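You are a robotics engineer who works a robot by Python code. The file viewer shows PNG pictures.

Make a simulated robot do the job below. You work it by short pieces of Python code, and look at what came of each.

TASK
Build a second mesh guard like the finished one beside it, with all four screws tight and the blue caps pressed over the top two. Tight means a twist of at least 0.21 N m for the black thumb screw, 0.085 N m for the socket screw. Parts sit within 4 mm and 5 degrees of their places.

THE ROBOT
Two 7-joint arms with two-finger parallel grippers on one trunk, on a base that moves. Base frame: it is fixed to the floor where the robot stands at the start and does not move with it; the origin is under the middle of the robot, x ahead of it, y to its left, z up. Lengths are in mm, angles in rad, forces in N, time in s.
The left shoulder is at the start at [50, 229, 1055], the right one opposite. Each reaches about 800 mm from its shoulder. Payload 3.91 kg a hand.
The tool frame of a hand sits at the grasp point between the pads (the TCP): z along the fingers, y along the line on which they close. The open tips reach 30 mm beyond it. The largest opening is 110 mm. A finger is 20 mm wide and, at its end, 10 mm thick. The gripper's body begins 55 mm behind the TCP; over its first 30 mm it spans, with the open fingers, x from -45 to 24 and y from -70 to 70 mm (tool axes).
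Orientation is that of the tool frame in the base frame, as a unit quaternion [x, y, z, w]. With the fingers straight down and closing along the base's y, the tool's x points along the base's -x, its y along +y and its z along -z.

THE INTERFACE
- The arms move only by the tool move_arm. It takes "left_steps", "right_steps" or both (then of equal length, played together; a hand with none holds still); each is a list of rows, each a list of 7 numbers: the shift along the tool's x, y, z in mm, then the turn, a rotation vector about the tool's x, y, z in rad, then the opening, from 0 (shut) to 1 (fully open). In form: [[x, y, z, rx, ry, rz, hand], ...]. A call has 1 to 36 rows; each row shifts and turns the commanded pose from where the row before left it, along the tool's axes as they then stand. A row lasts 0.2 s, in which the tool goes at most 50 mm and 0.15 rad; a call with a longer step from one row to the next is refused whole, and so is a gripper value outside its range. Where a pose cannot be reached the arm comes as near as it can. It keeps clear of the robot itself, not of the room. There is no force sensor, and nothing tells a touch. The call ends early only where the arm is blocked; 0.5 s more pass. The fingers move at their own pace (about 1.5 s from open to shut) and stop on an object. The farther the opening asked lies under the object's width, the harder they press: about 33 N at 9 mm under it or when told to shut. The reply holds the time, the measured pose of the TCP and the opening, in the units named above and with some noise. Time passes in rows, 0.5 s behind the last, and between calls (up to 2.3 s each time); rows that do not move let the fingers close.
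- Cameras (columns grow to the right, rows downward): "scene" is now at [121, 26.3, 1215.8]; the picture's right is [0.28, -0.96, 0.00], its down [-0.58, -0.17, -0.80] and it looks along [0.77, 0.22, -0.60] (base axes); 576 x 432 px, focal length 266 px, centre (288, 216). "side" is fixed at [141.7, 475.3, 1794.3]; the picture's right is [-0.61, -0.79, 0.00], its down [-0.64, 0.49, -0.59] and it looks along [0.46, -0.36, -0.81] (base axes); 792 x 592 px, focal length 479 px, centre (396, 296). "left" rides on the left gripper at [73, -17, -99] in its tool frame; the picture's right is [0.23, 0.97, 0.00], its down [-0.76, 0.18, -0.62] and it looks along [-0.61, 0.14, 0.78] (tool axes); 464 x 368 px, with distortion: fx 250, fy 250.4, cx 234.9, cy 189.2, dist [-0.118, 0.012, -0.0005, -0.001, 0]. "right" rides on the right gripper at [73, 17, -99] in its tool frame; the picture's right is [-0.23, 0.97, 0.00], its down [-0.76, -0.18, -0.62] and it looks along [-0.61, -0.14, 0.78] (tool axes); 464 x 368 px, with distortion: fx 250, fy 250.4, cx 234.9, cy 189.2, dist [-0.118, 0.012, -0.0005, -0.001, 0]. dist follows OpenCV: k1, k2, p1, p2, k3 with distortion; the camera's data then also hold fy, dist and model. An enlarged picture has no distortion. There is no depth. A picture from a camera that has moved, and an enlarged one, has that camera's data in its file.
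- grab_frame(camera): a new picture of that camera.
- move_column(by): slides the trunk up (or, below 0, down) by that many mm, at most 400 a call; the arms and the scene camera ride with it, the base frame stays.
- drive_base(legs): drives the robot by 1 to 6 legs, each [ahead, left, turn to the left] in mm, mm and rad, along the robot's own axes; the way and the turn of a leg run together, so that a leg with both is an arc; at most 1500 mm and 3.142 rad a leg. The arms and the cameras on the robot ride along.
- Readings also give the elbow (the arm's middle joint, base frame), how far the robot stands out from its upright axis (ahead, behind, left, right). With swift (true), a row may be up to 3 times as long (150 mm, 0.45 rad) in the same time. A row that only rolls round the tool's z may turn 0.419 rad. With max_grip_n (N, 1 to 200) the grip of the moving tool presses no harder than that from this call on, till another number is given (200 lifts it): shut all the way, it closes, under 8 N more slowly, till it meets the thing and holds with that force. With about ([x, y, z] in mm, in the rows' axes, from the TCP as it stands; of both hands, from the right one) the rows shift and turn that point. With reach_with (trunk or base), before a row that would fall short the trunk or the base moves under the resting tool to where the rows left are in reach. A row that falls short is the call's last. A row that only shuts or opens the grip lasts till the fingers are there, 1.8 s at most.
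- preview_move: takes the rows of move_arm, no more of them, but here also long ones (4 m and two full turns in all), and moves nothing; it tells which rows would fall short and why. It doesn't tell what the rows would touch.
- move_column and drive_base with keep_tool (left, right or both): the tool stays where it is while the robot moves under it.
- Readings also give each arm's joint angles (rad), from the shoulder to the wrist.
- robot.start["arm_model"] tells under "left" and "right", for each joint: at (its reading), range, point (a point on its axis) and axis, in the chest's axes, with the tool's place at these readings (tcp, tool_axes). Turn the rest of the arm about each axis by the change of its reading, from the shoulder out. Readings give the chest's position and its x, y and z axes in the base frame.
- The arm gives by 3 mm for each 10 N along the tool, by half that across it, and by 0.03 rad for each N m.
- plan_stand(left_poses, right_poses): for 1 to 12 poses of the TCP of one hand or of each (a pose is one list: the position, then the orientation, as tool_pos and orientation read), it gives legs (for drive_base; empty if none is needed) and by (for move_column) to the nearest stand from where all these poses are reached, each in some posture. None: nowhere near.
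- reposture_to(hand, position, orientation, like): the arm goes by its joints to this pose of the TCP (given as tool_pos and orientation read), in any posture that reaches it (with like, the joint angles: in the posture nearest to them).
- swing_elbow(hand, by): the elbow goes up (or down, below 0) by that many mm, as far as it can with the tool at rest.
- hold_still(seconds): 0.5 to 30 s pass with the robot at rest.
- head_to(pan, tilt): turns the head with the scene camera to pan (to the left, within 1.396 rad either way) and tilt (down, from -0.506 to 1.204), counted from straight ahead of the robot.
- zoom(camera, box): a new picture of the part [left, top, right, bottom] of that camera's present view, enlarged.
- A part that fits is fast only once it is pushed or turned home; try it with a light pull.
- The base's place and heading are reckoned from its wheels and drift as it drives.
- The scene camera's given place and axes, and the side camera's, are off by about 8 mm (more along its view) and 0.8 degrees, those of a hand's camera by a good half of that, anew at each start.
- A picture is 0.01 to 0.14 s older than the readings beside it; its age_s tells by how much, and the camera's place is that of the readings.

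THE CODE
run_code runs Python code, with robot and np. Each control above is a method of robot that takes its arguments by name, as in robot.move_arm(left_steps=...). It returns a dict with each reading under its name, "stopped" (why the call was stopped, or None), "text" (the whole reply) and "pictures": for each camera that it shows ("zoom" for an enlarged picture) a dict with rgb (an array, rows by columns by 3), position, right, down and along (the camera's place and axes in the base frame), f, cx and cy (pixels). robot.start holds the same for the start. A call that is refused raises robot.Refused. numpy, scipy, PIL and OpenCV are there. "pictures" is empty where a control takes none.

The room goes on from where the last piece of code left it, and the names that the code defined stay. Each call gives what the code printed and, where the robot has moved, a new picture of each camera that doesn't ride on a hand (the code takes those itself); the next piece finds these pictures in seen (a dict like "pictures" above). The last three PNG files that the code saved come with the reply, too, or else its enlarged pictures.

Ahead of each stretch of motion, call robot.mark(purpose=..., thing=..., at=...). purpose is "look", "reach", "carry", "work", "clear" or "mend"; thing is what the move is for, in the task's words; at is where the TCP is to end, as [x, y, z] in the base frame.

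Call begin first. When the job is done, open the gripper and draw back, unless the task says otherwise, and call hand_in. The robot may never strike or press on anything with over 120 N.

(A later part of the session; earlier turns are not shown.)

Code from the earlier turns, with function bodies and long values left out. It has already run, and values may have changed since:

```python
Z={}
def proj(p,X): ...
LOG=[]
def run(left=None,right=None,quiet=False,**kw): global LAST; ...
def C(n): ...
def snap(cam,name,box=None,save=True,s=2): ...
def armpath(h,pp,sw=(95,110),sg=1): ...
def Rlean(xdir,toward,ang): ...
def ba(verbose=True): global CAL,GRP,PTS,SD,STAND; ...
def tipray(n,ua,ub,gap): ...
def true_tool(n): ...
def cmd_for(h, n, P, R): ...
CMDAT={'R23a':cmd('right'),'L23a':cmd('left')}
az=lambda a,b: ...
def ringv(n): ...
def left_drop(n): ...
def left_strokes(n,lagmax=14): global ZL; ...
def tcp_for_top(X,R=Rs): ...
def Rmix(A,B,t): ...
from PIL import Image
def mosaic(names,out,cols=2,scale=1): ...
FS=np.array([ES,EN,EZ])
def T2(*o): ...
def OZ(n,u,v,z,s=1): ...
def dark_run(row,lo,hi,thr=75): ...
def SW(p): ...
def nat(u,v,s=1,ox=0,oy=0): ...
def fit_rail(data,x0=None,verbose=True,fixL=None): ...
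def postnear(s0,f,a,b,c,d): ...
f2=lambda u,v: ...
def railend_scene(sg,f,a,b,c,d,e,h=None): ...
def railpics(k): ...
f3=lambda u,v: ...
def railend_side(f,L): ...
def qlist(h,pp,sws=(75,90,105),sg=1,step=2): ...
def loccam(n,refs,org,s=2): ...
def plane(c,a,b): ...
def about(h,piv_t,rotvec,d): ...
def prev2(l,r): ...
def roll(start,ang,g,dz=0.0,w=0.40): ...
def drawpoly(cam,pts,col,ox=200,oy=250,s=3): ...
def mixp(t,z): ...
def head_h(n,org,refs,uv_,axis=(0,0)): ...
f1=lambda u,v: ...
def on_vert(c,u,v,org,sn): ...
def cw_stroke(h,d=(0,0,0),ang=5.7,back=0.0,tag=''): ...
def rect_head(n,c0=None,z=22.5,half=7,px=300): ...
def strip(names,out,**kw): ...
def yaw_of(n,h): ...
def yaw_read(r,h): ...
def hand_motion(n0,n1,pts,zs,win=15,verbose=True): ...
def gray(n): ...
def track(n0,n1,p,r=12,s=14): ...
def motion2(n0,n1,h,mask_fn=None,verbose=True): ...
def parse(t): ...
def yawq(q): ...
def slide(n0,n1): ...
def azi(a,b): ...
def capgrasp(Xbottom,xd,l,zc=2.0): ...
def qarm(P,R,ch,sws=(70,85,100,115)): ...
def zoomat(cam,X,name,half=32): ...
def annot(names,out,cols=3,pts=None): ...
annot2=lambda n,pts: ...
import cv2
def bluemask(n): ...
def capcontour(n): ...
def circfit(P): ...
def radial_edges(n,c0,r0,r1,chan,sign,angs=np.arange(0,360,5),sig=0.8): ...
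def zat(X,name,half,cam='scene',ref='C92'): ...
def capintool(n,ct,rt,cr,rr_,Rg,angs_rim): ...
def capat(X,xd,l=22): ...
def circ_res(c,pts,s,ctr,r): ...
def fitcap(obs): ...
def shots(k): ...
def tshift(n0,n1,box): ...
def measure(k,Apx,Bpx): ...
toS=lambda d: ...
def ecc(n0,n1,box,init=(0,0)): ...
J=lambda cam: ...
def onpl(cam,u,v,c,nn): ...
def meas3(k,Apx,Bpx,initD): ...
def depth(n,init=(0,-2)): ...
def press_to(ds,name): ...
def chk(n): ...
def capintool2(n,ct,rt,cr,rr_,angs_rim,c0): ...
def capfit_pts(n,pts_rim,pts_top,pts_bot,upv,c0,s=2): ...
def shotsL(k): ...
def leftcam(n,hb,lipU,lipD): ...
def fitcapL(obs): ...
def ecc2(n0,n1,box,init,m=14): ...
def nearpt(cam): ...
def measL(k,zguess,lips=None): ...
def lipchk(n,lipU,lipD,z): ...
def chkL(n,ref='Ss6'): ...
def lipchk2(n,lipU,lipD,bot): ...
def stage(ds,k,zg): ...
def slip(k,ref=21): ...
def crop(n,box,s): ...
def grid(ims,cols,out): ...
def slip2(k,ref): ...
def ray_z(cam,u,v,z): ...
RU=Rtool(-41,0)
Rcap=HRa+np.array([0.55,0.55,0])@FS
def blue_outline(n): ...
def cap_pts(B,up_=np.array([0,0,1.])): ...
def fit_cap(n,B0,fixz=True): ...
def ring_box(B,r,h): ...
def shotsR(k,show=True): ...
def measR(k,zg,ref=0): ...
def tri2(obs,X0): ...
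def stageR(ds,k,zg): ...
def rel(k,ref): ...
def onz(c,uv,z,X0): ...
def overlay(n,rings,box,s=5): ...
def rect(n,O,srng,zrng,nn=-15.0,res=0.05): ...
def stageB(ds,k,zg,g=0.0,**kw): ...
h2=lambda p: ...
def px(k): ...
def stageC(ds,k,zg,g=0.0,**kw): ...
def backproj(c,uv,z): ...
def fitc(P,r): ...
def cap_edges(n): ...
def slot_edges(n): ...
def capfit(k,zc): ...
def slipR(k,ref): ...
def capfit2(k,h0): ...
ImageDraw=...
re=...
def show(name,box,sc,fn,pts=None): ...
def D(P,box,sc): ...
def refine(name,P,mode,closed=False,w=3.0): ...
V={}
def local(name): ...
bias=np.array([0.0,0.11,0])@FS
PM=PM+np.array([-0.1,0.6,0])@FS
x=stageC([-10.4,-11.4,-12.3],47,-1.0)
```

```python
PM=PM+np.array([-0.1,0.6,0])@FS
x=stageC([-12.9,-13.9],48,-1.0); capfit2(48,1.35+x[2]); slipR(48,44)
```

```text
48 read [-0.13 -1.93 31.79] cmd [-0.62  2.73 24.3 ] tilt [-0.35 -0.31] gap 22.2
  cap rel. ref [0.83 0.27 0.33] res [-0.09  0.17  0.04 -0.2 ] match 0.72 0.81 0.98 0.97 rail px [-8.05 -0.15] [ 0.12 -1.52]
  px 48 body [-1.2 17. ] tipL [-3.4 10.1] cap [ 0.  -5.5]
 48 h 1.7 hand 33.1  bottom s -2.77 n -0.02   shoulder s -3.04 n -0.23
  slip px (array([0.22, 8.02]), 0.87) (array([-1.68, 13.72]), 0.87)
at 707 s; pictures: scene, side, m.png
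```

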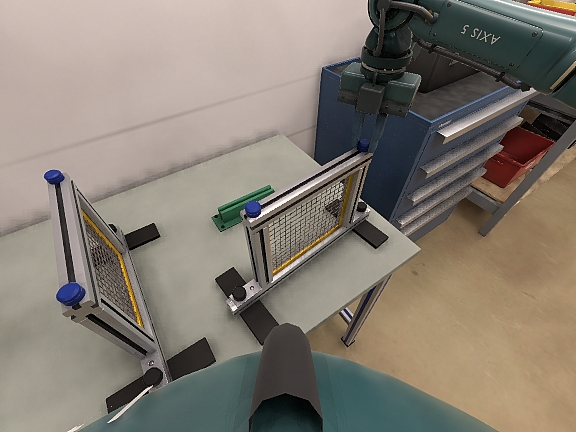

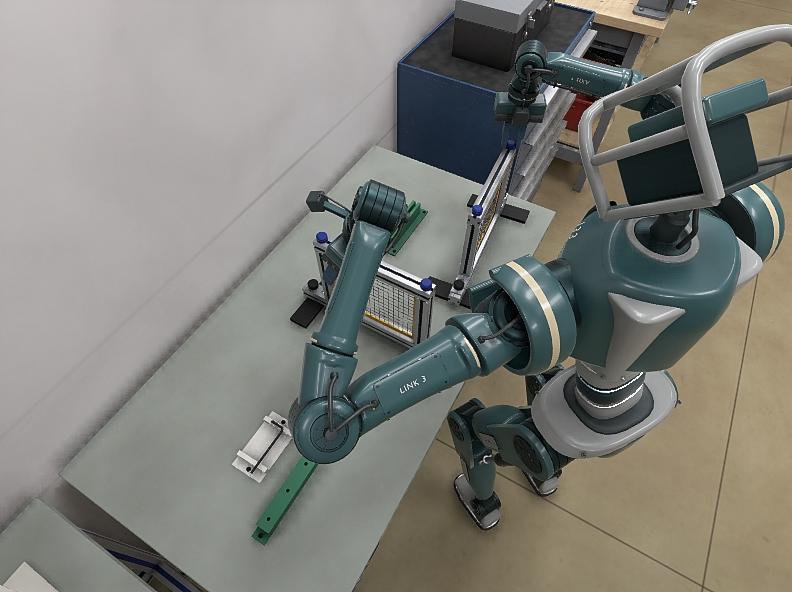

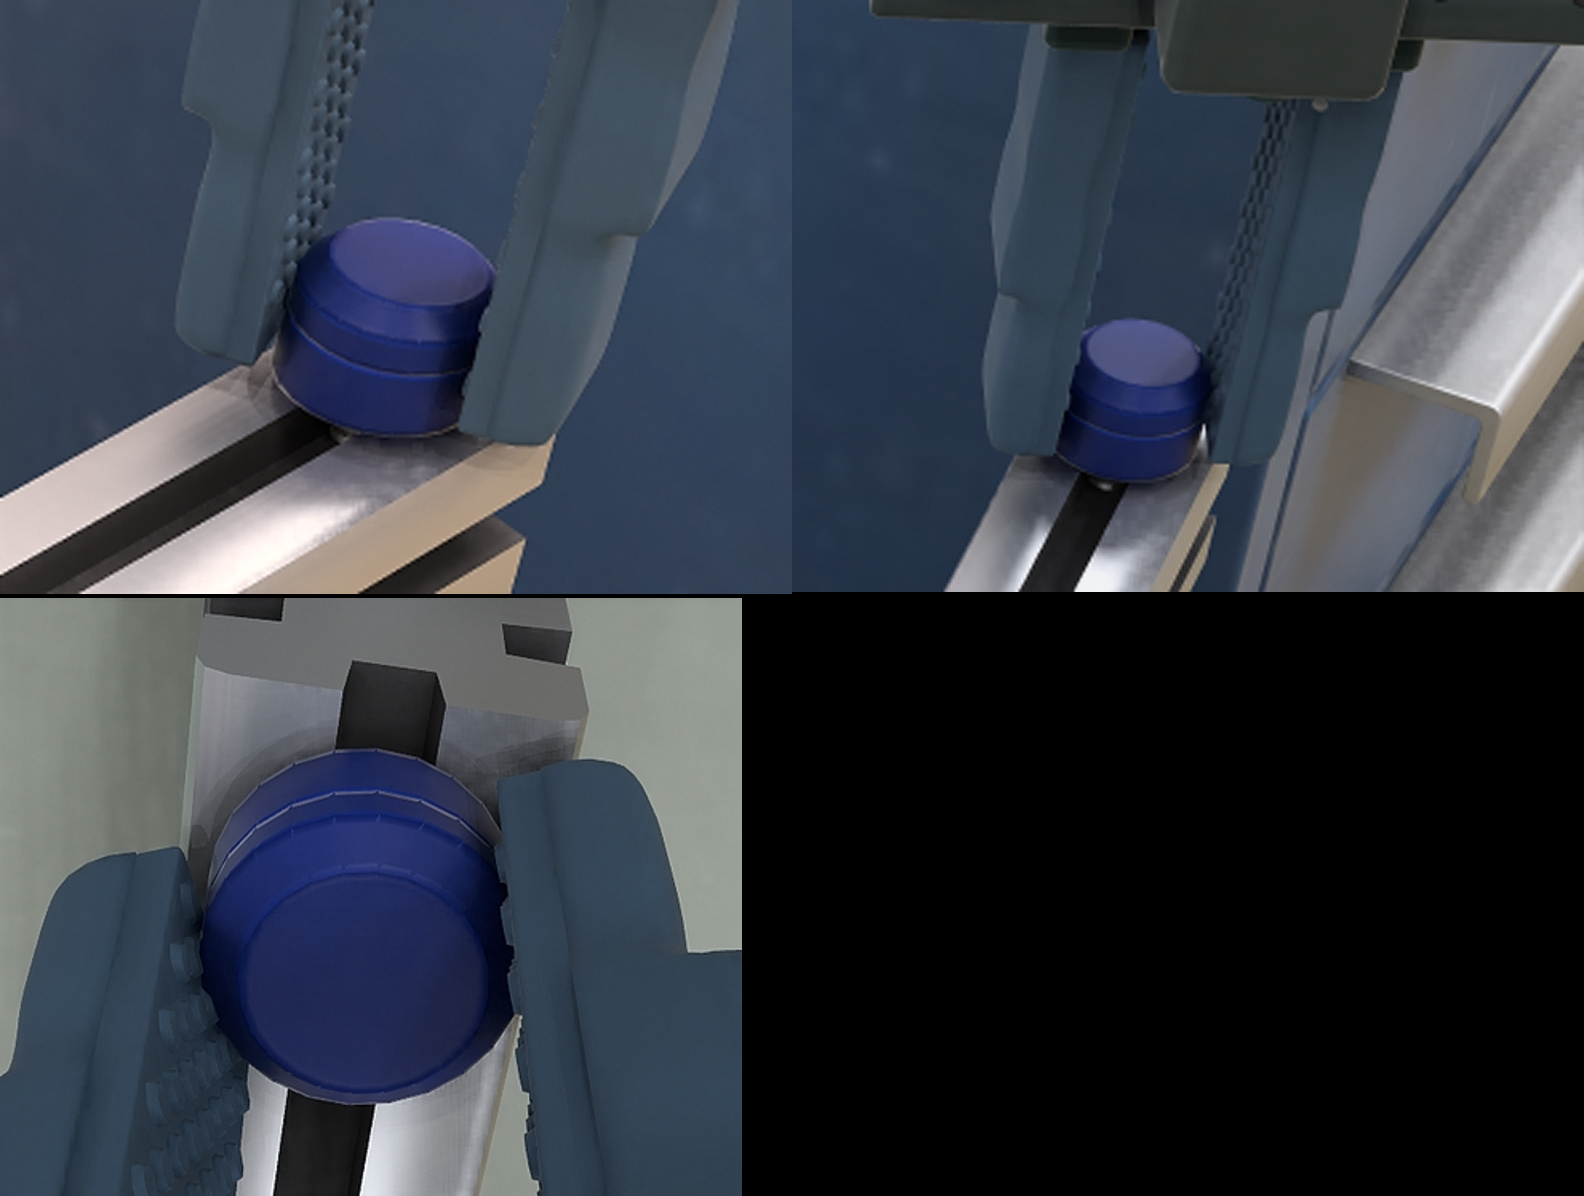

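```python
P0=PM.copy()
rows=[(P0+np.array([ds,0,0])@FS+bias*13.9+[0,0,-13.9],RU,0.0) for ds in (-0.45,-0.9,-1.3)]
PM=P0+np.array([-1.3,0,0])@FS
run(right=rows,quiet=True); shotsR(49); x=measR(49,-1.0); px(49); capfit2(49,1.35+x[2]); slipR(49,44)
```

```text
49 read [-1.64 -1.17 32.68] cmd [-1.92  2.73 24.3 ] tilt [-0.54 -0.17] gap 22.0
  cap rel. ref [0.6  0.49 0.52] res [-0.06  0.12  0.03 -0.14] match 0.65 0.78 0.98 0.97 rail px [-9.28 -1.1 ] [ 0.07 -1.66]
  px 49 body [-4.5 20.6] tipL [-4.4 11. ] cap [-1.4 -6.6]
 49 h 1.9 hand 33.0  bottom s -2.69 n 0.02   shoulder s -2.95 n -0.17
  slip px (array([-0.09,  9.04]), 0.83) (array([-0.96, 15.68]), 0.88)
at 708 s; pictures: scene, side, m.png
```

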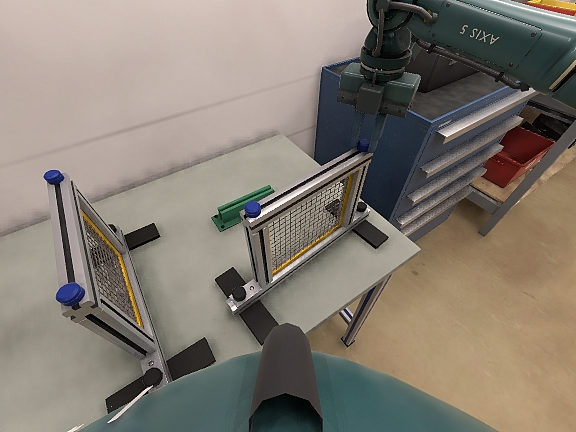

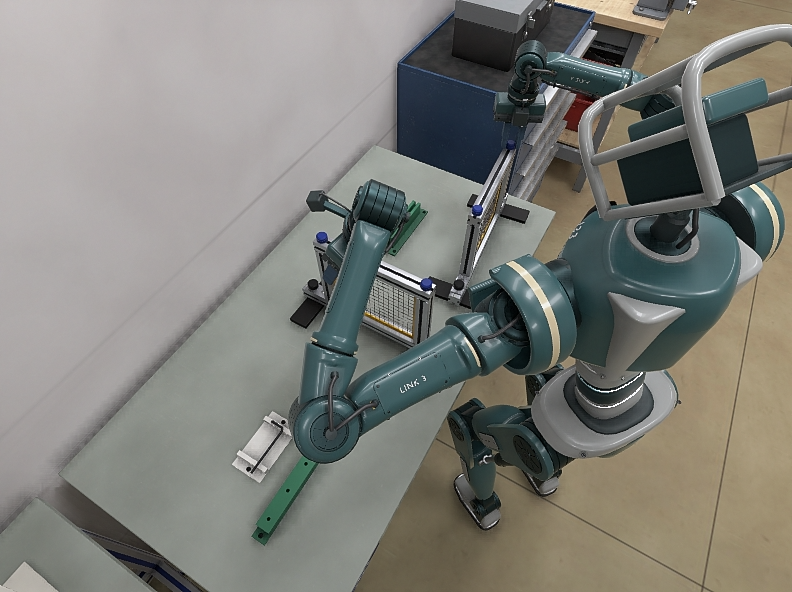

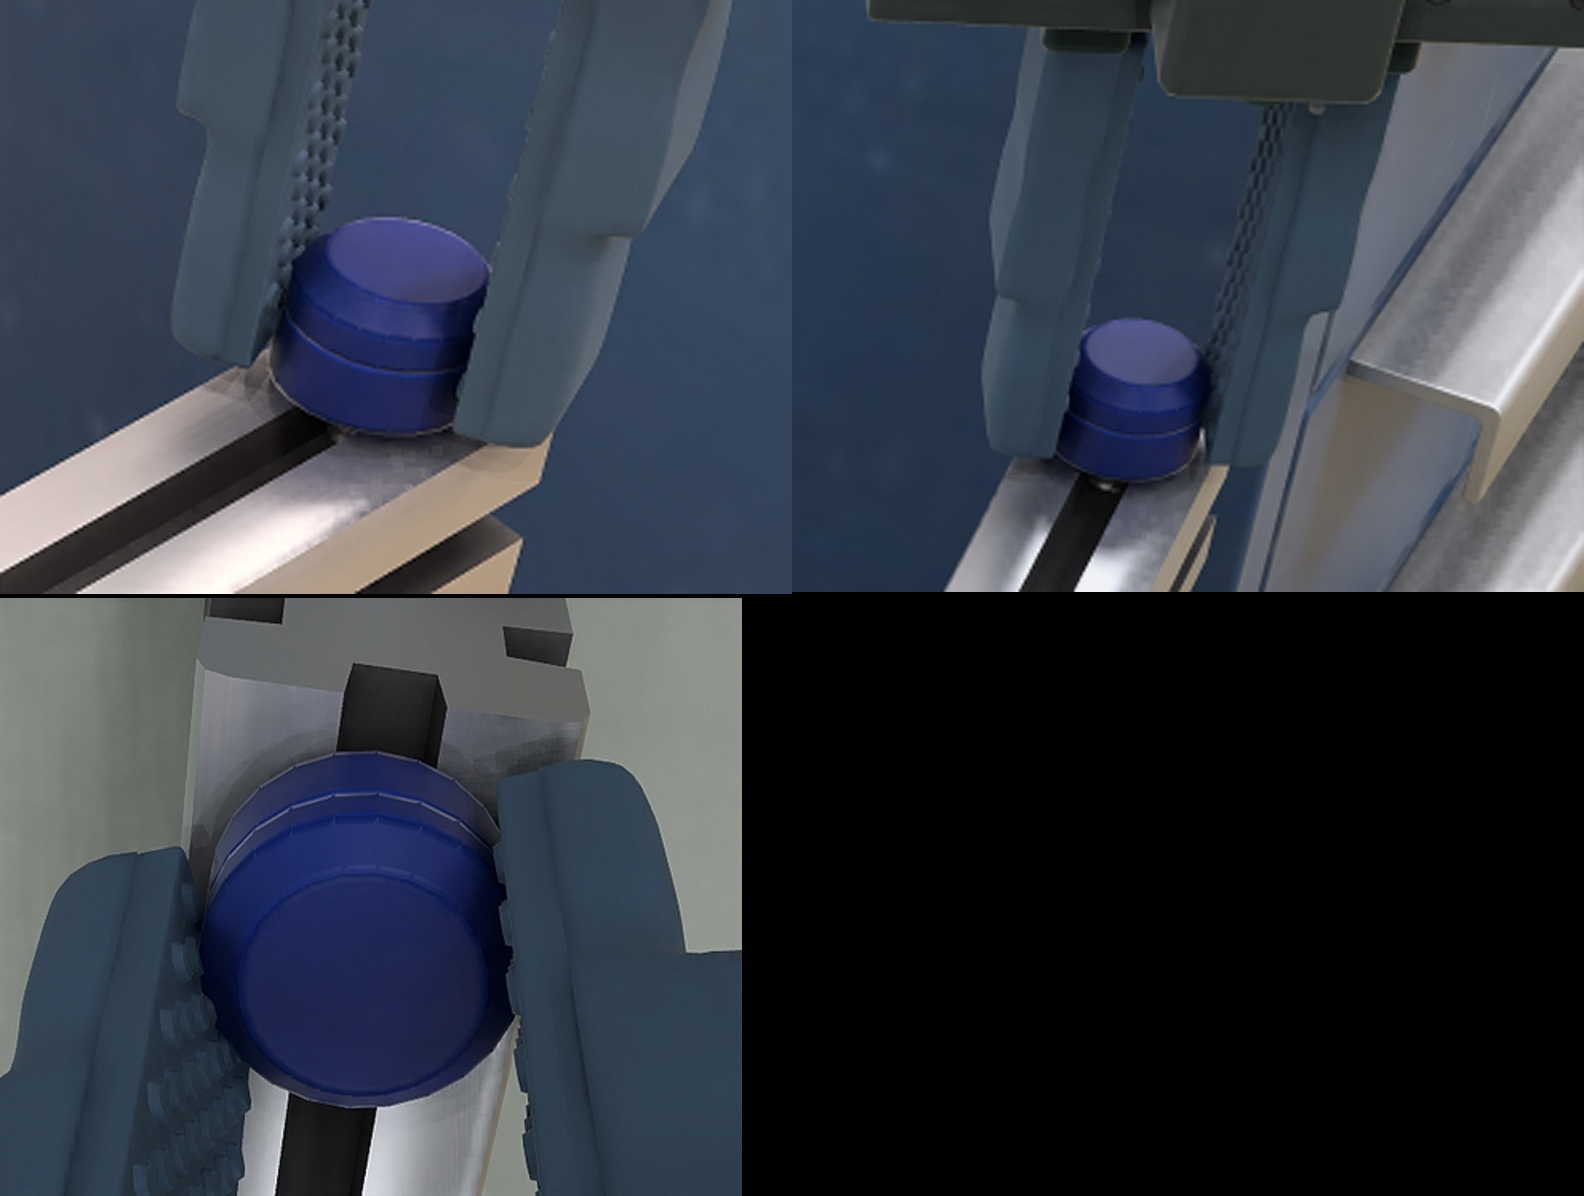

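```python
robot.mark(purpose='mend',thing='right blue cap tipped on the screw head: let it settle upright',at=[float(v) for v in Rcap+[0,0,38.0]])
q=lambda s,n,z:Rcap+np.array([s,n,z])@FS
rows=[(q(-1.4,1.9,28),RU,0.0),(q(-0.9,1.0,31.5),RU,0.0),(q(-0.5,0.2,34.3),RU,0.0),(q(-0.4,-0.1,35.3),RU,0.0),(q(-0.4,-0.1,35.3),RU,0.27),(q(-0.35,-0.3,37.0),RU,0.27),(q(-0.3,-0.35,38.0),RU,0.27)]
run(right=rows,quiet=True); shotsR(50); x=measR(50,-0.1); px(50); capfit2(50,1.35+x[2])
```

```text
50 read [-1.74 -0.36 35.29] cmd [-0.3  -0.35 38.  ] tilt [-0.25  0.08] gap 29.1
  cap rel. ref [0.2  0.27 0.26] res [-0.04  0.09  0.02 -0.1 ] match 0.69 0.87 0.93 0.97 rail px [-1.27 -0.02] [-0.18 -1.36]
  px 50 body [4.9 3.5] tipL [-19.3   1. ] cap [-1.4 -3.3]
 50 h 1.6 hand 34.8  bottom s -2.64 n 0.12   shoulder s -2.55 n -0.29
at 709 s; pictures: scene, side, m.png
```

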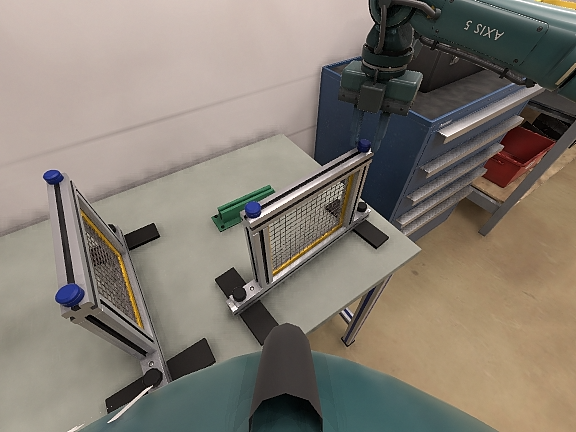

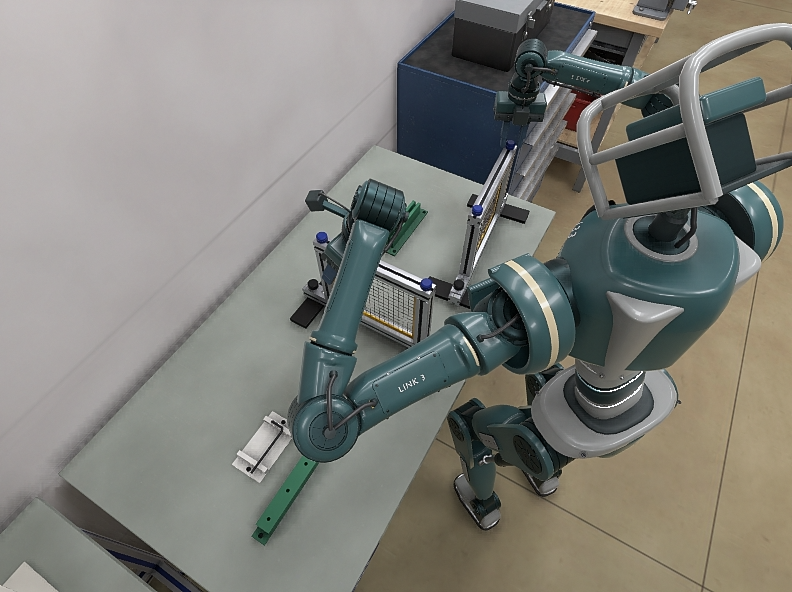

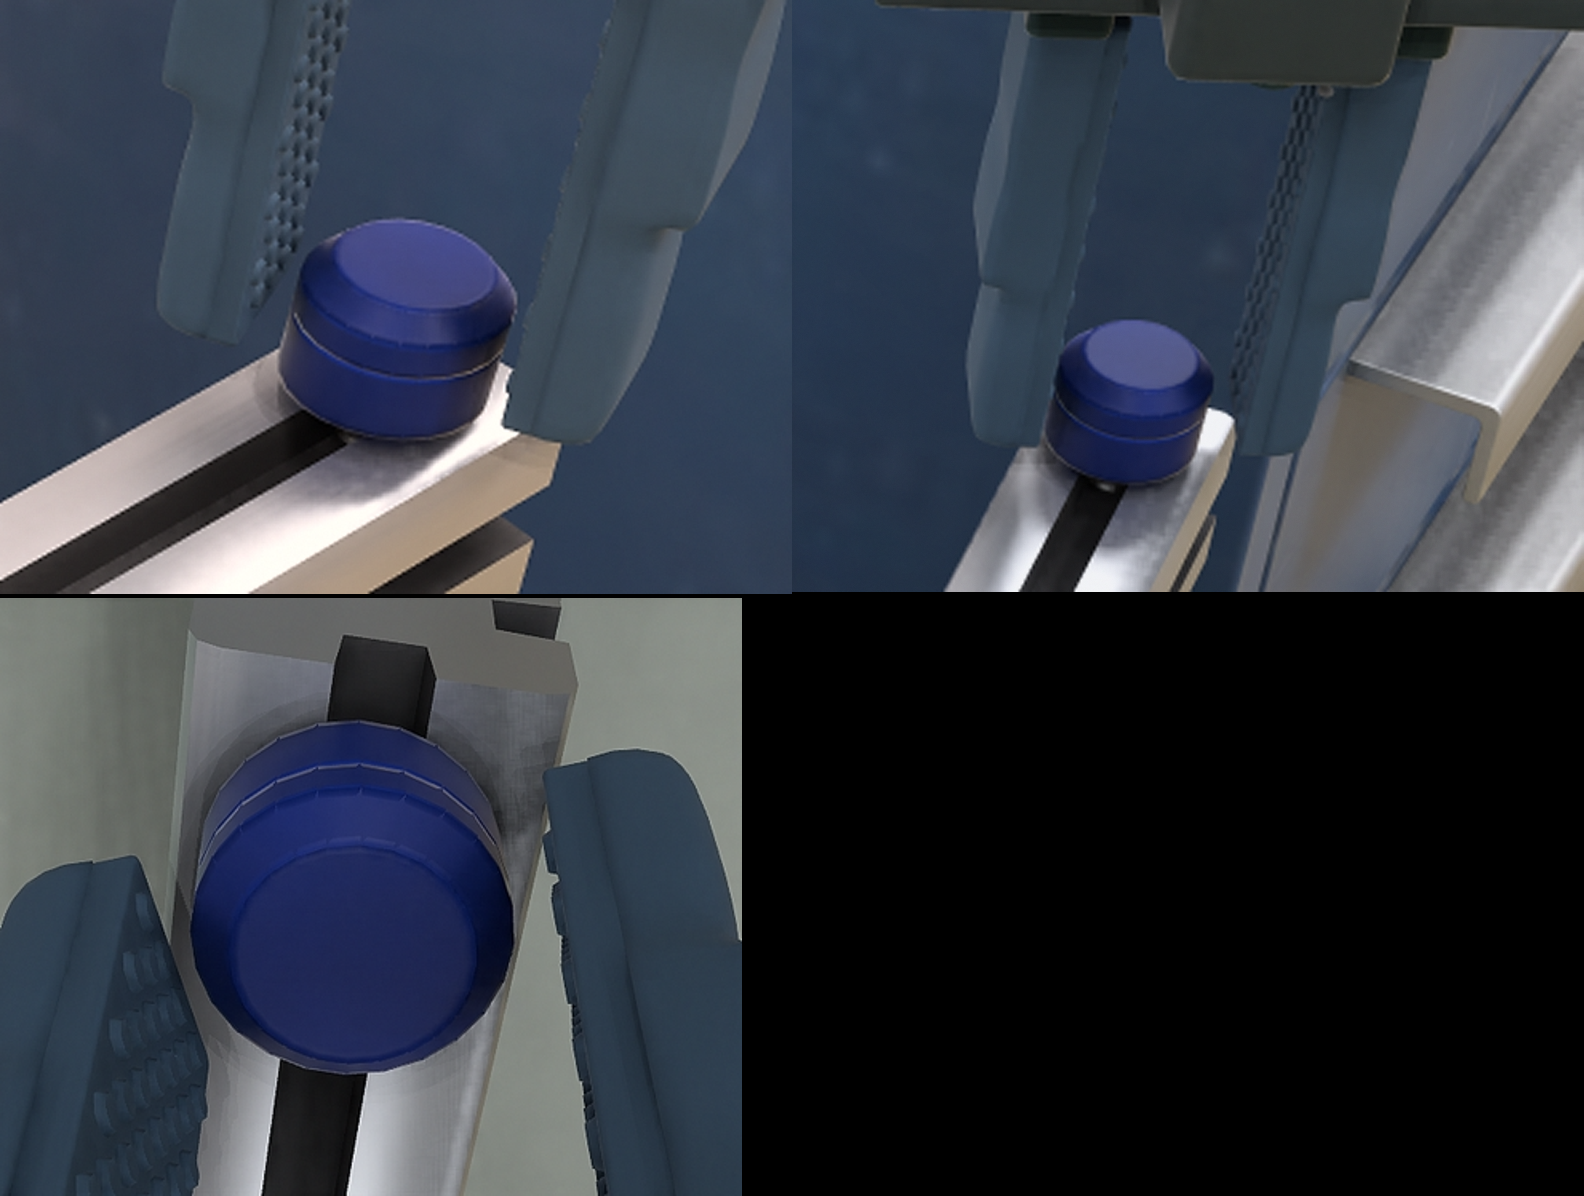

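```python
measR(50,0.4,ref=40); measR(27,-1.2,ref=40); measR(15,-1.2,ref=40); measR(19,0,ref=40); measR(6,0,ref=40)
ks=list(Z.keys()); i0=ks.index('L209'); i1=ks.index('S350')
ims=[]; lastL=None
def capcrop(n,R=24):
    c=C(n); uv=proj(c,Rcap+[0,0,7])[0]; dist=np.linalg.norm(np.array(c['position'])-Rcap); r=R*c['f']/dist
    im=Image.fromarray(Z[n]['rgb']).transform((260,230),Image.EXTENT,(uv[0]-r*1.13,uv[1]-r,uv[0]+r*1.13,uv[1]+r),Image.BICUBIC); return im
for n in ks[i0:i1]:
    if n[0]=='L': lastL=n
    if n[0]=='C':
        im=capcrop(n); ImageDraw.Draw(im).text((5,5),'%s after %s z %s'%(n,lastL,'%.1f'%(CMDAT[lastL][0]-Rcap)[2] if lastL in CMDAT else ''),fill=(255,255,0)); ims.append(im)
grid(ims,6,'h.png'); print(ks[i0:i1])
for i in range(130,145):
    t=LOG[i]; g=lambda k:re.search(k+r': (\[[^\]]*\]|[-\d.]+)',t).group(1)
    print(i,g('time_s'),'L',g('left_tool_pos'),g('left_finger_gap'))
```

```text
cap rel. ref [ 0.4  -0.03  0.41] res [-0.03  0.06  0.02 -0.07] match 0.87 0.91 0.98 0.98 rail px [-0.76  1.06] [-0.14 -0.34]
  cap rel. ref [-0.36  0.12 -1.  ] res [ 0.   -0.01 -0.    0.01] match 0.92 0.91 0.99 0.99 rail px [0.09 0.06] [0.05 0.12]
  cap rel. ref [-0.39  0.29 -1.28] res [ 0.02 -0.03 -0.01  0.04] match 0.91 0.95 0.98 0.98 rail px [0.43 0.28] [-0.16  0.54]
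  cap rel. ref [-0.02  0.04  0.05] res [ 0.01 -0.03 -0.01  0.03] match 0.97 0.98 0.98 0.99 rail px [0.3  0.21] [0.17 0.42]
  cap rel. ref [-0.09  0.01  0.13] res [ 0.03 -0.06 -0.01  0.07] match 0.95 0.97 0.98 0.99 rail px [1.32 0.18] [-0.    0.91]
['L209', 'S302', 'C98', 'L210', 'S303', 'C99', 'L211', 'S304', 'C100', 'L212', 'S305', 'C101', 'L213', 'S306', 'C102', 'L214', 'S307', 'C103', 'C104', 'S308', 'S309', 'L215', 'L216', 'C105', 'S310', 'L217', 'C106', 'L218', 'S311', 'C107', 'L219', 'S312', 'C108', 'L220', 'S313', 'C109', 'L221', 'S314', 'L230', 'C110', 'L222', 'S315', 'C111', 'L223', 'S316', 'C112', 'L224', 'S317', 'C113', 'L225', 'S318', 'C114', 'L226', 'S319', 'C115', 'L227', 'S320', 'C116', 'L228', 'S321', 'S330', 'S331', 'S332', 'S333', 'S334', 'S335', 'S340', 'S341', 'S342', 'S343', 'C117', 'C118', 'C119', 'L231', 'S324']
130 535.1 L [645.2, -142.9, 1138.8] 42.2
131 546.6 L [782.0, 228.7, 1118.3] 43.1
132 548.8 L [893.3, 286.0, 870.8] 43.1
133 550.8 L [894.1, 279.4, 811.4] 33.6
134 551.4 L [894.1, 279.4, 811.5] 22.2
135 552.8 L [893.5, 282.0, 870.8] 22.2
136 558.0 L [757.4, -351.5, 1090.1] 22.2
137 559.3 L [760.4, -351.6, 1077.7] 22.2
138 560.6 L [757.8, -353.1, 1077.6] 22.2
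139 561.5 L [758.2, -353.0, 1077.7] 22.2
140 562.4 L [761.1, -352.0, 1075.7] 22.2
141 563.9 L [757.6, -352.5, 1071.2] 22.2
142 564.7 L [757.5, -352.6, 1070.9] 22.2
143 566.0 L [757.6, -352.7, 1070.9] 22.2
144 567.3 L [758.8, -348.0, 1100.4] 36.3
at 709 s; pictures: h.png
```

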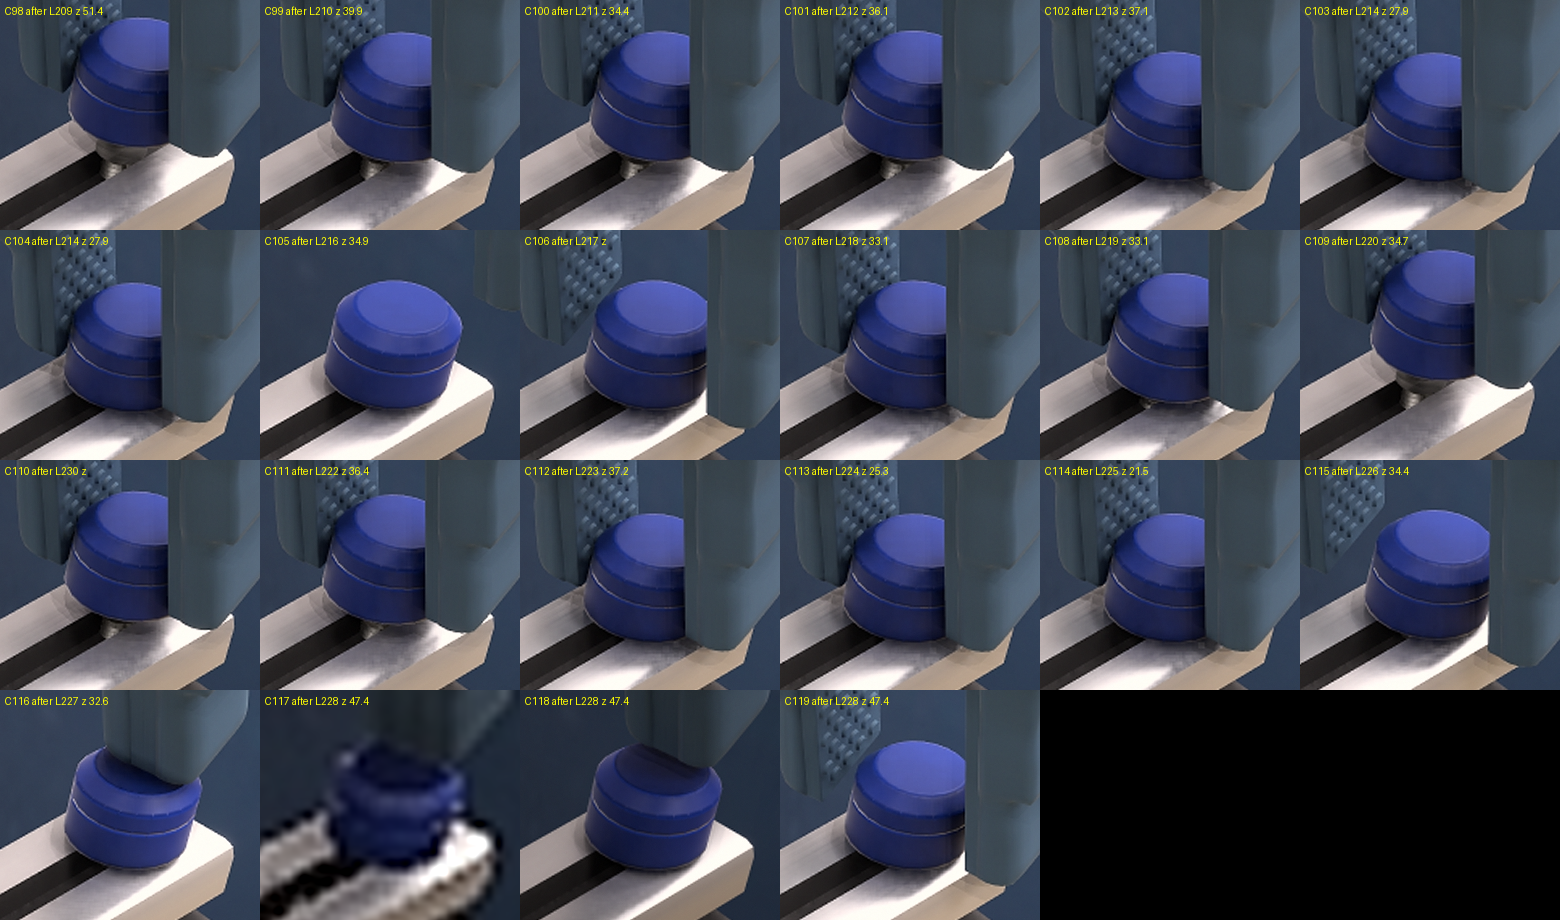

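```python
def rectify(n,ref='Cr40'):
    """warp picture n into the view of ref by a homography through a plane at the cap, facing the camera"""
    c=C(n); r=C(ref); O=Rcap+[0,0,5]; a=O-np.array(r['position']); a/=np.linalg.norm(a); e1=np.cross(a,[0,0,1.]); e1/=np.linalg.norm(e1); e2=np.cross(a,e1)
    X=np.array([O+20*i*e1+20*j*e2 for i,j in((-1,-1),(1,-1),(1,1),(-1,1))])
    H=cv2.getPerspectiveTransform(proj(c,X).astype('f4'),proj(r,X).astype('f4'))
    return cv2.warpPerspective(Z[n]['rgb'],H,Z[ref]['rgb'].shape[1::-1],flags=cv2.INTER_CUBIC)
for n in ['C102','C103','C104','C105','C106','C107','C108','C112','C113','C114','C115','C116','C118','C119','Cr0','Cr4','Cr5','Cr6','Cr13','Cr14','Cr15','Cr16','Cr19','Cr26','Cr27','Cr29','Cr30','Cr38','Cr39','Cr40','Cr45','Cr46','Cr50']:
    Z['tmp']={'rgb':rectify(n)}
    d1,m1=ecc2('Cr40','tmp',(235,245,320,300),(0,0),m=22); d2,m2=ecc2('Cr40','tmp',(130,320,260,400),(0,0),m=22); d3,m3=ecc2('Cr40','tmp',(330,345,410,425),(0,0),m=22)
    print(n,'cap',d1.round(1),m1,'slot',d2.round(1),m2,'corner',d3.round(1),m3,' cap-corner',(d1-d3).round(1))
```

```text
C102 cap [-5.  2.] 0.77 slot [-0.9  1.1] 0.95 corner [ 0.7 -0.2] 0.95  cap-corner [-5.7  2.2]
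C103 cap [-6.1  3.2] 0.76 slot [-1.  1.] 0.95 corner [ 0.8 -0.1] 0.96  cap-corner [-7.   3.3]
C104 cap [-4.3  4. ] 0.75 slot [-3.  2.] 0.95 corner [0.3 0.1] 0.95  cap-corner [-4.5  3.8]
C105 cap [-1.4  1. ] 0.9 slot [-3.  2.] 0.96 corner [0.2 0. ] 0.96  cap-corner [-1.6  1. ]
C106 cap [-3.8  0.1] 0.86 slot [-3.1  1.9] 0.95 corner [0.  0.1] 0.94  cap-corner [-3.8  0. ]
C107 cap [-2.3  1.1] 0.81 slot [-1.2  0.9] 0.95 corner [0.2 0.1] 0.96  cap-corner [-2.6  1.1]
C108 cap [-0.9 -8.9] 0.8 slot [0.1 0. ] 0.95 corner [ 0.1 -0.1] 0.96  cap-corner [-1.  -8.8]
C112 cap [-5.3  4.3] 0.79 slot [-1.9  1. ] 0.95 corner [-0.1 -0.1] 0.96  cap-corner [-5.2  4.4]
C113 cap [-5.4  4.3] 0.79 slot [-3.1  1.9] 0.95 corner [0.2 0.2] 0.96  cap-corner [-5.6  4.1]
C114 cap [-4.5  4.1] 0.8 slot [-3.  2.] 0.95 corner [0.2 0. ] 0.96  cap-corner [-4.7  4.1]
C115 cap [-1.  0.] 0.87 slot [ 1. -0.] 0.95 corner [ 0.6 -0.2] 0.88  cap-corner [-1.6  0.2]
C116 cap [-2.6  1. ] 0.92 slot [14.3 -6.8] 0.82 corner [ 1.1 -1. ] 0.44  cap-corner [-3.7  2. ]
C118 cap [-2.5  2.2] 0.91 slot [-4.  4.] 0.86 corner [ 1.3 -0.8] 0.58  cap-corner [-3.8  3. ]
C119 cap [-2.2  1.9] 0.86 slot [14.5 -7.2] 0.88 corner [ 1.4 -0.8] 0.41  cap-corner [-3.5  2.7]
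Cr0 cap [3.4 0.8] 0.88 slot [-0.2 -0.1] 0.96 corner [-0.1 -0.1] 0.98  cap-corner [3.5 0.9]
Cr4 cap [1.9 7.9] 0.87 slot [-1.1  1. ] 0.96 corner [1.  0.1] 0.98  cap-corner [0.9 7.8]
Cr5 cap [-0.6  7.1] 0.89 slot [-2.2  0.9] 0.96 corner [0.1 0.1] 0.98  cap-corner [-0.7  7. ]
Cr6 cap [-0.4  0.1] 0.95 slot [0.3 0.2] 0.98 corner [0.4 0.2] 0.98  cap-corner [-0.7 -0.1]
Cr13 cap [-4.4  5.1] 0.92 slot [-4.3  1.8] 0.95 corner [0.3 0.1] 0.97  cap-corner [-4.6  5. ]
Cr14 cap [-4.4  5.2] 0.9 slot [-3.3  1.9] 0.95 corner [0.4 0.3] 0.97  cap-corner [-4.8  4.9]
Cr15 cap [-5.3  7.9] 0.92 slot [-7.  4.] 0.96 corner [-0.1  0.1] 0.98  cap-corner [-5.2  7.9]
Cr16 cap [-6.5  7.1] 0.93 slot [-2.9  1.1] 0.95 corner [-0.7  0. ] 0.97  cap-corner [-5.8  7.1]
Cr19 cap [-0.2  0. ] 0.96 slot [0.4 0.2] 0.98 corner [0.3 0.2] 0.98  cap-corner [-0.5 -0.2]
Cr26 cap [-4.2  6. ] 0.95 slot [-4.2  1.9] 0.95 corner [-0.  0.] 0.98  cap-corner [-4.2  6. ]
Cr27 cap [-4.2  6.1] 0.95 slot [0.1 0.1] 0.98 corner [0.1 0.1] 0.99  cap-corner [-4.3  6. ]
Cr29 cap [-4.5  6. ] 0.93 slot [-2.1  1. ] 0.95 corner [-0.1 -0.1] 0.98  cap-corner [-4.4  6.1]
Cr30 cap [-5.1  6.1] 0.94 slot [0. 0.] 0.95 corner [0.1 0.1] 0.98  cap-corner [-5.1  6.1]
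Cr38 cap [-4.1  4.1] 0.92 slot [-2.2  0.9] 0.96 corner [-0.  0.] 0.98  cap-corner [-4.1  4.1]
Cr39 cap [-3.6  4. ] 0.92 slot [-1. -0.] 0.95 corner [-0.1 -0.2] 0.97  cap-corner [-3.5  4.1]
Cr40 cap [0. 0.] 1.0 slot [0. 0.] 1.0 corner [0. 0.] 1.0  cap-corner [0. 0.]
Cr45 cap [ 0.8 -3.1] 0.92 slot [-2.  1.] 0.95 corner [-0.  0.] 0.98  cap-corner [ 0.9 -3.2]
Cr46 cap [-0.4 -2.7] 0.91 slot [-2.2  0.9] 0.95 corner [-0.2 -0. ] 0.98  cap-corner [-0.2 -2.7]
Cr50 cap [ 2.2 -4.1] 0.94 slot [-0.9  0. ] 0.98 corner [-0.7  0.1] 0.97  cap-corner [ 2.9 -4.1]
at 709 s; pictures: none, as the robot has not moved
```

```python
def frame_of(name):
    v=V[name]; c=C(name); z0=Rcap[2]
    e1=backproj(c,refine(name,v['e1'],'edge',w=2),z0)[:,:2]; e2=backproj(c,refine(name,v['e2'],'edge',w=2),z0)[:,:2]; cc=backproj(c,v['c'],z0)[:,:2]
    d=np.linalg.svd(np.r_[e1-e1.mean(0),e2-e2.mean(0)])[2][0]
    if d@(e1.mean(0)-cc.mean(0))<0: d=-d
    n=np.array([-d[1],d[0]]); n0=(e1.mean(0)+e2.mean(0))@n/2; s0=cc.mean(0)@d
    return np.r_[d*s0+n*n0,z0],np.r_[d,0],np.r_[n,0]
def ortho(name,O,eu,ev,ur,vr,sc=16,step=5):
    c=C(name); U,W=np.meshgrid(np.arange(ur[0],ur[1],1/sc),np.arange(vr[1],vr[0],-1/sc))
    uv=proj(c,O+U.reshape(-1,1)*eu+W.reshape(-1,1)*ev).astype('f4')
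    im=Image.fromarray(cv2.remap(Z[name]['rgb'],uv[:,0].reshape(U.shape),uv[:,1].reshape(U.shape),cv2.INTER_CUBIC)); dr=ImageDraw.Draw(im)
    for w in range(int(np.ceil(vr[0])),int(vr[1])+1):
        y=(vr[1]-w)*sc; dr.line([(0,y),(14 if w%step==0 else 6,y)],fill=(255,0,0)); dr.line([(im.size[0]-(14 if w%step==0 else 6),y),(im.size[0],y)],fill=(255,0,0))
        if w%step==0: dr.text((16,y-5),str(w),fill=(255,0,0))
    for u in range(int(np.ceil(ur[0])),int(ur[1])+1):
        x=(u-ur[0])*sc; dr.line([(x,0),(x,14 if u%step==0 else 6)],fill=(255,0,0))
        if u%step==0: dr.text((x-4,16),str(u),fill=(255,0,0))
    return im
ims=[]; ez=np.array([0,0,1.])
for nm in ('M1','M4','M3','M6'):
    O,d,n=frame_of(nm); sg=np.sign((np.array(C(nm)['position'])-O)@n)
    ims.append(ortho(nm,O+sg*15*n,d,ez,(-3,33),(-38,2),sc=13))
for nm in ('M1','M4','M3','M6'):
    O,d,n=frame_of(nm); ims.append(ortho(nm,O,n,ez,(-18,18),(-38,2),sc=13))
grid(ims,4,'h.png')
```

```text
at 709 s; pictures: h.png
```

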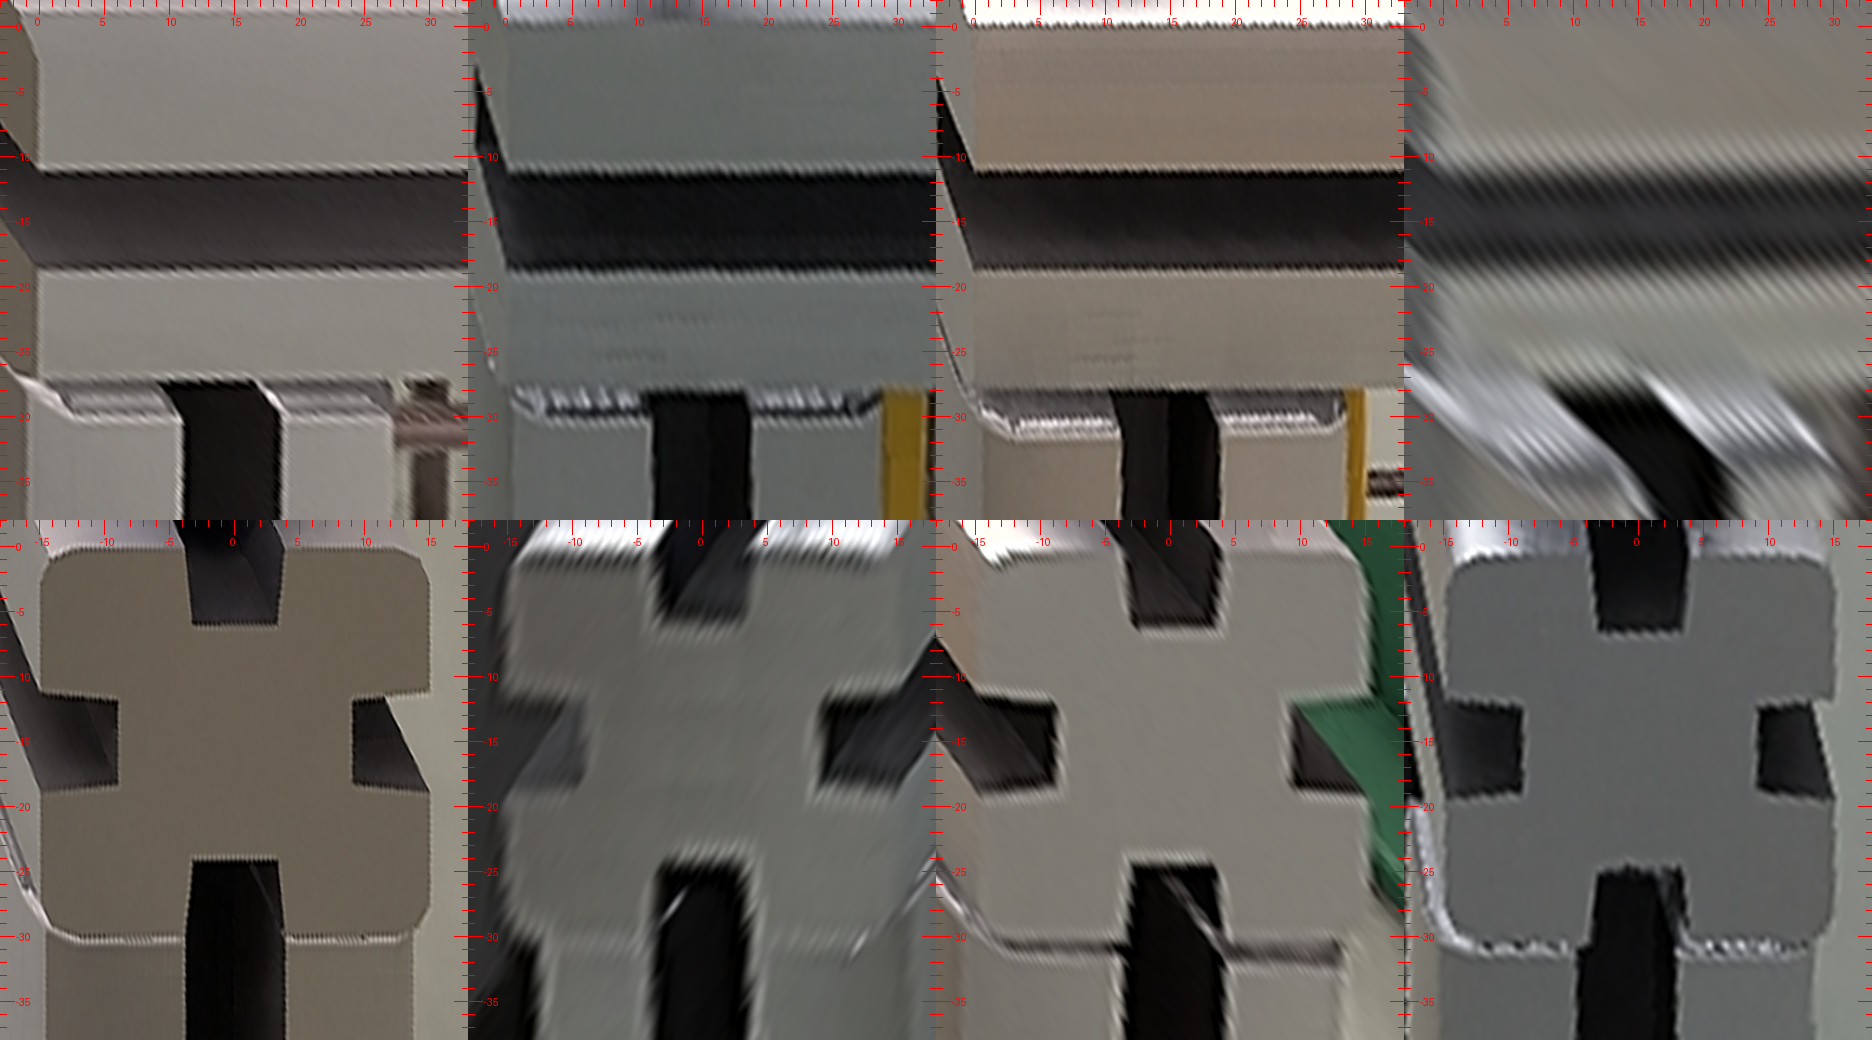

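```python
def zoom_at(cam,X,name,half=None):
    p=snap(cam,'_f',None,save=False); c=C('_f'); uv=proj(c,X)[0]; H,W=p['rgb'].shape[:2]
    hw=W/12; hh=H/12; u=min(max(uv[0],hw),W-hw); v=min(max(uv[1],hh),H-hh)
    return snap(cam,name,(u-hw,v-hh,u+hw,v+hh),save=False)
Om,dm,nm_=frame_of('M1'); Oo,do,no=frame_of('M3'); Om4,_,_=frame_of('M4'); Oo6,_,_=frame_of('M6')
print(Om,Om4,Oo,Oo6,dm,do)
zoom_at('scene',Rcap+[0,0,-30],'N1'); zoom_at('scene',Oo+do*50+[0,0,-50],'N2'); zoom_at('side',Om+dm*60+[0,0,-50],'N3'); zoom_at('scene',Oo+do*50+[0,0,-190],'N4'); zoom_at('side',Om+dm*60+[0,0,-190],'N5'); zoom_at('scene',Om+dm*60+[0,0,-190],'N6')
grid([Image.fromarray(Z[n]['rgb']).resize((660,495),Image.BICUBIC) for n in ('N1','N2','N3','N4','N5','N6')],3,'h.png')
```

```text
[ 537.83   73.16 1039.2 ] [ 538.77   72.96 1039.2 ] [ 635.08 -129.62 1039.2 ] [ 636.03 -130.31 1039.2 ] [0.92 0.38 0.  ] [ 0.46 -0.89  0.  ]
at 709 s; pictures: h.png
```

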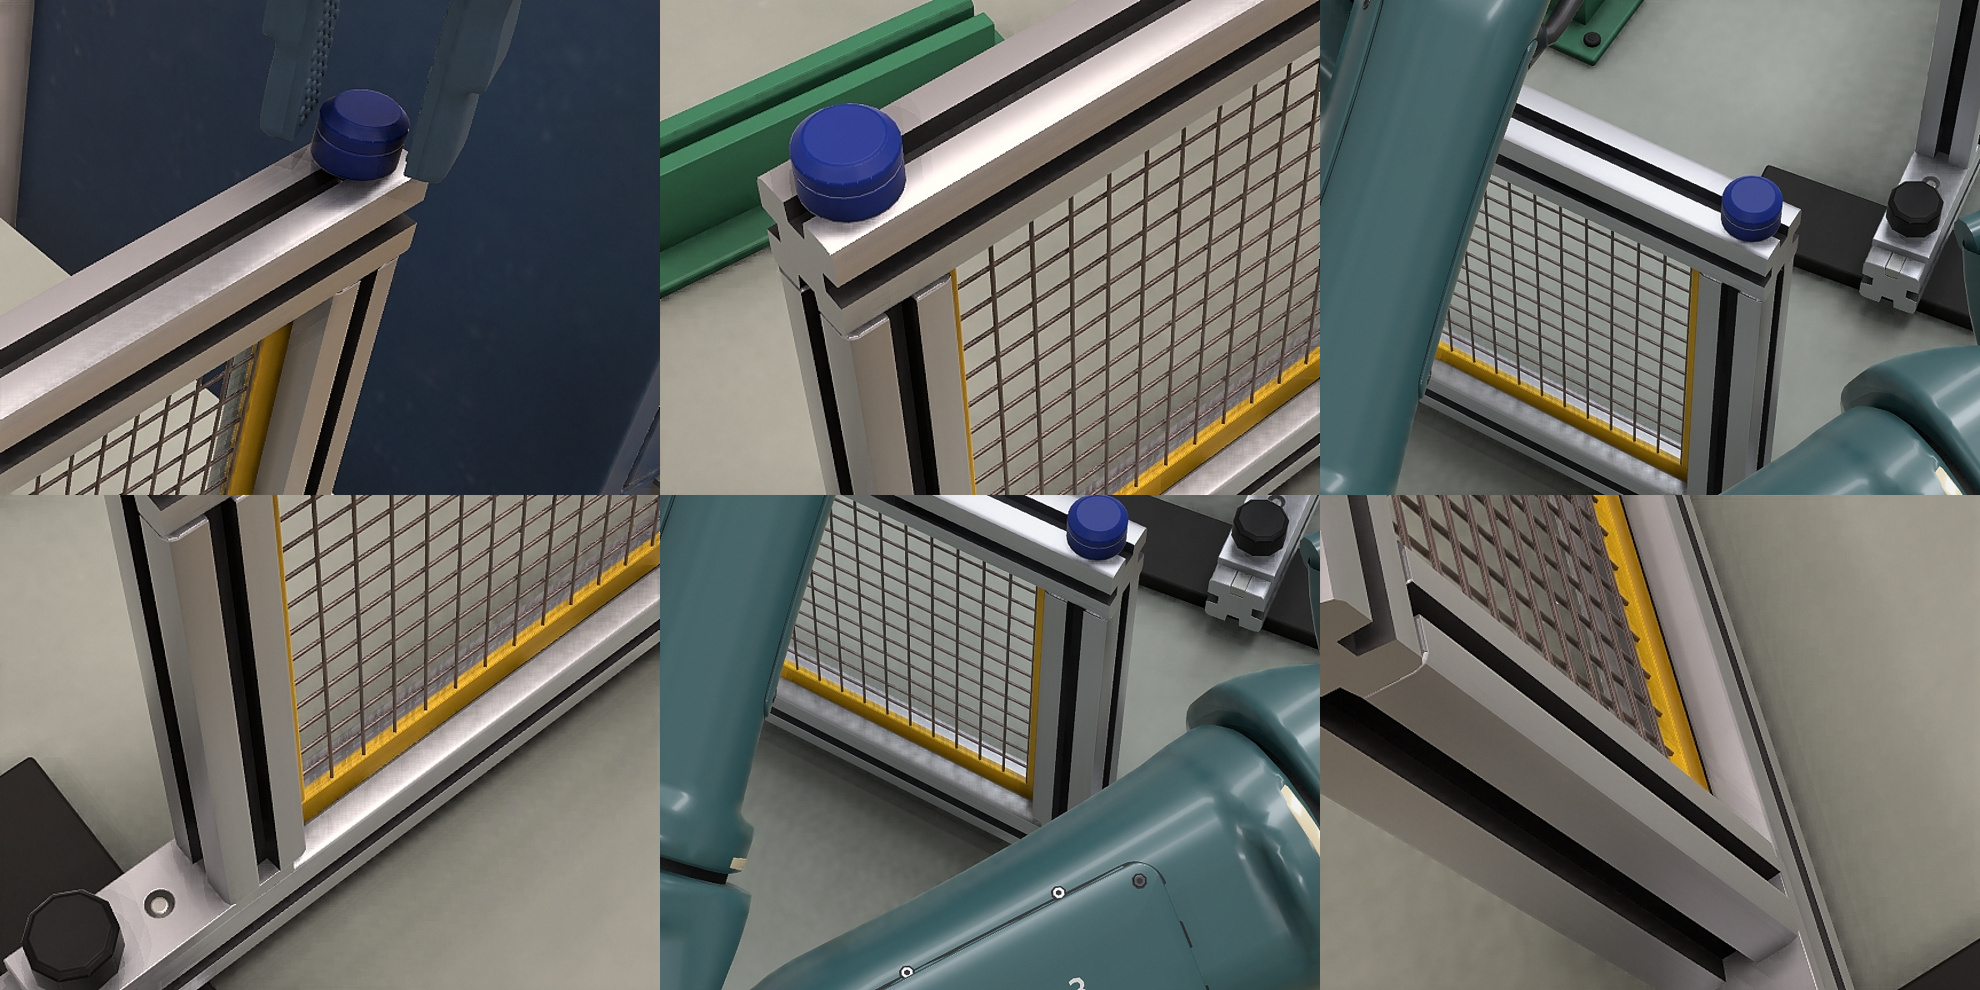

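```python
sg=np.sign((np.array(C('N1')['position'])-Oo)@no); sgm=np.sign((np.array(C('N3')['position'])-Om4)@nm_)
a=ortho('N1',Oo+sg*15*no,do,ez,(238,286),(-42,4),sc=13)
b=ortho('N2',Oo+sg*15*no,do,ez,(-4,44),(-42,4),sc=13)
c=ortho('N3',Om4+sgm*15*nm_,dm,ez,(-4,44),(-42,4),sc=13)
d=ortho('N2',Oo,do,ez,(28,76),(-84,-38),sc=13); e=ortho('N3',Om4,dm,ez,(28,76),(-84,-38),sc=13); f=ortho('N1',Oo,do,ez,(204,252),(-84,-38),sc=13)
grid([a,b,c,f,d,e],3,'h.png')
```

```text
at 709 s; pictures: h.png
```

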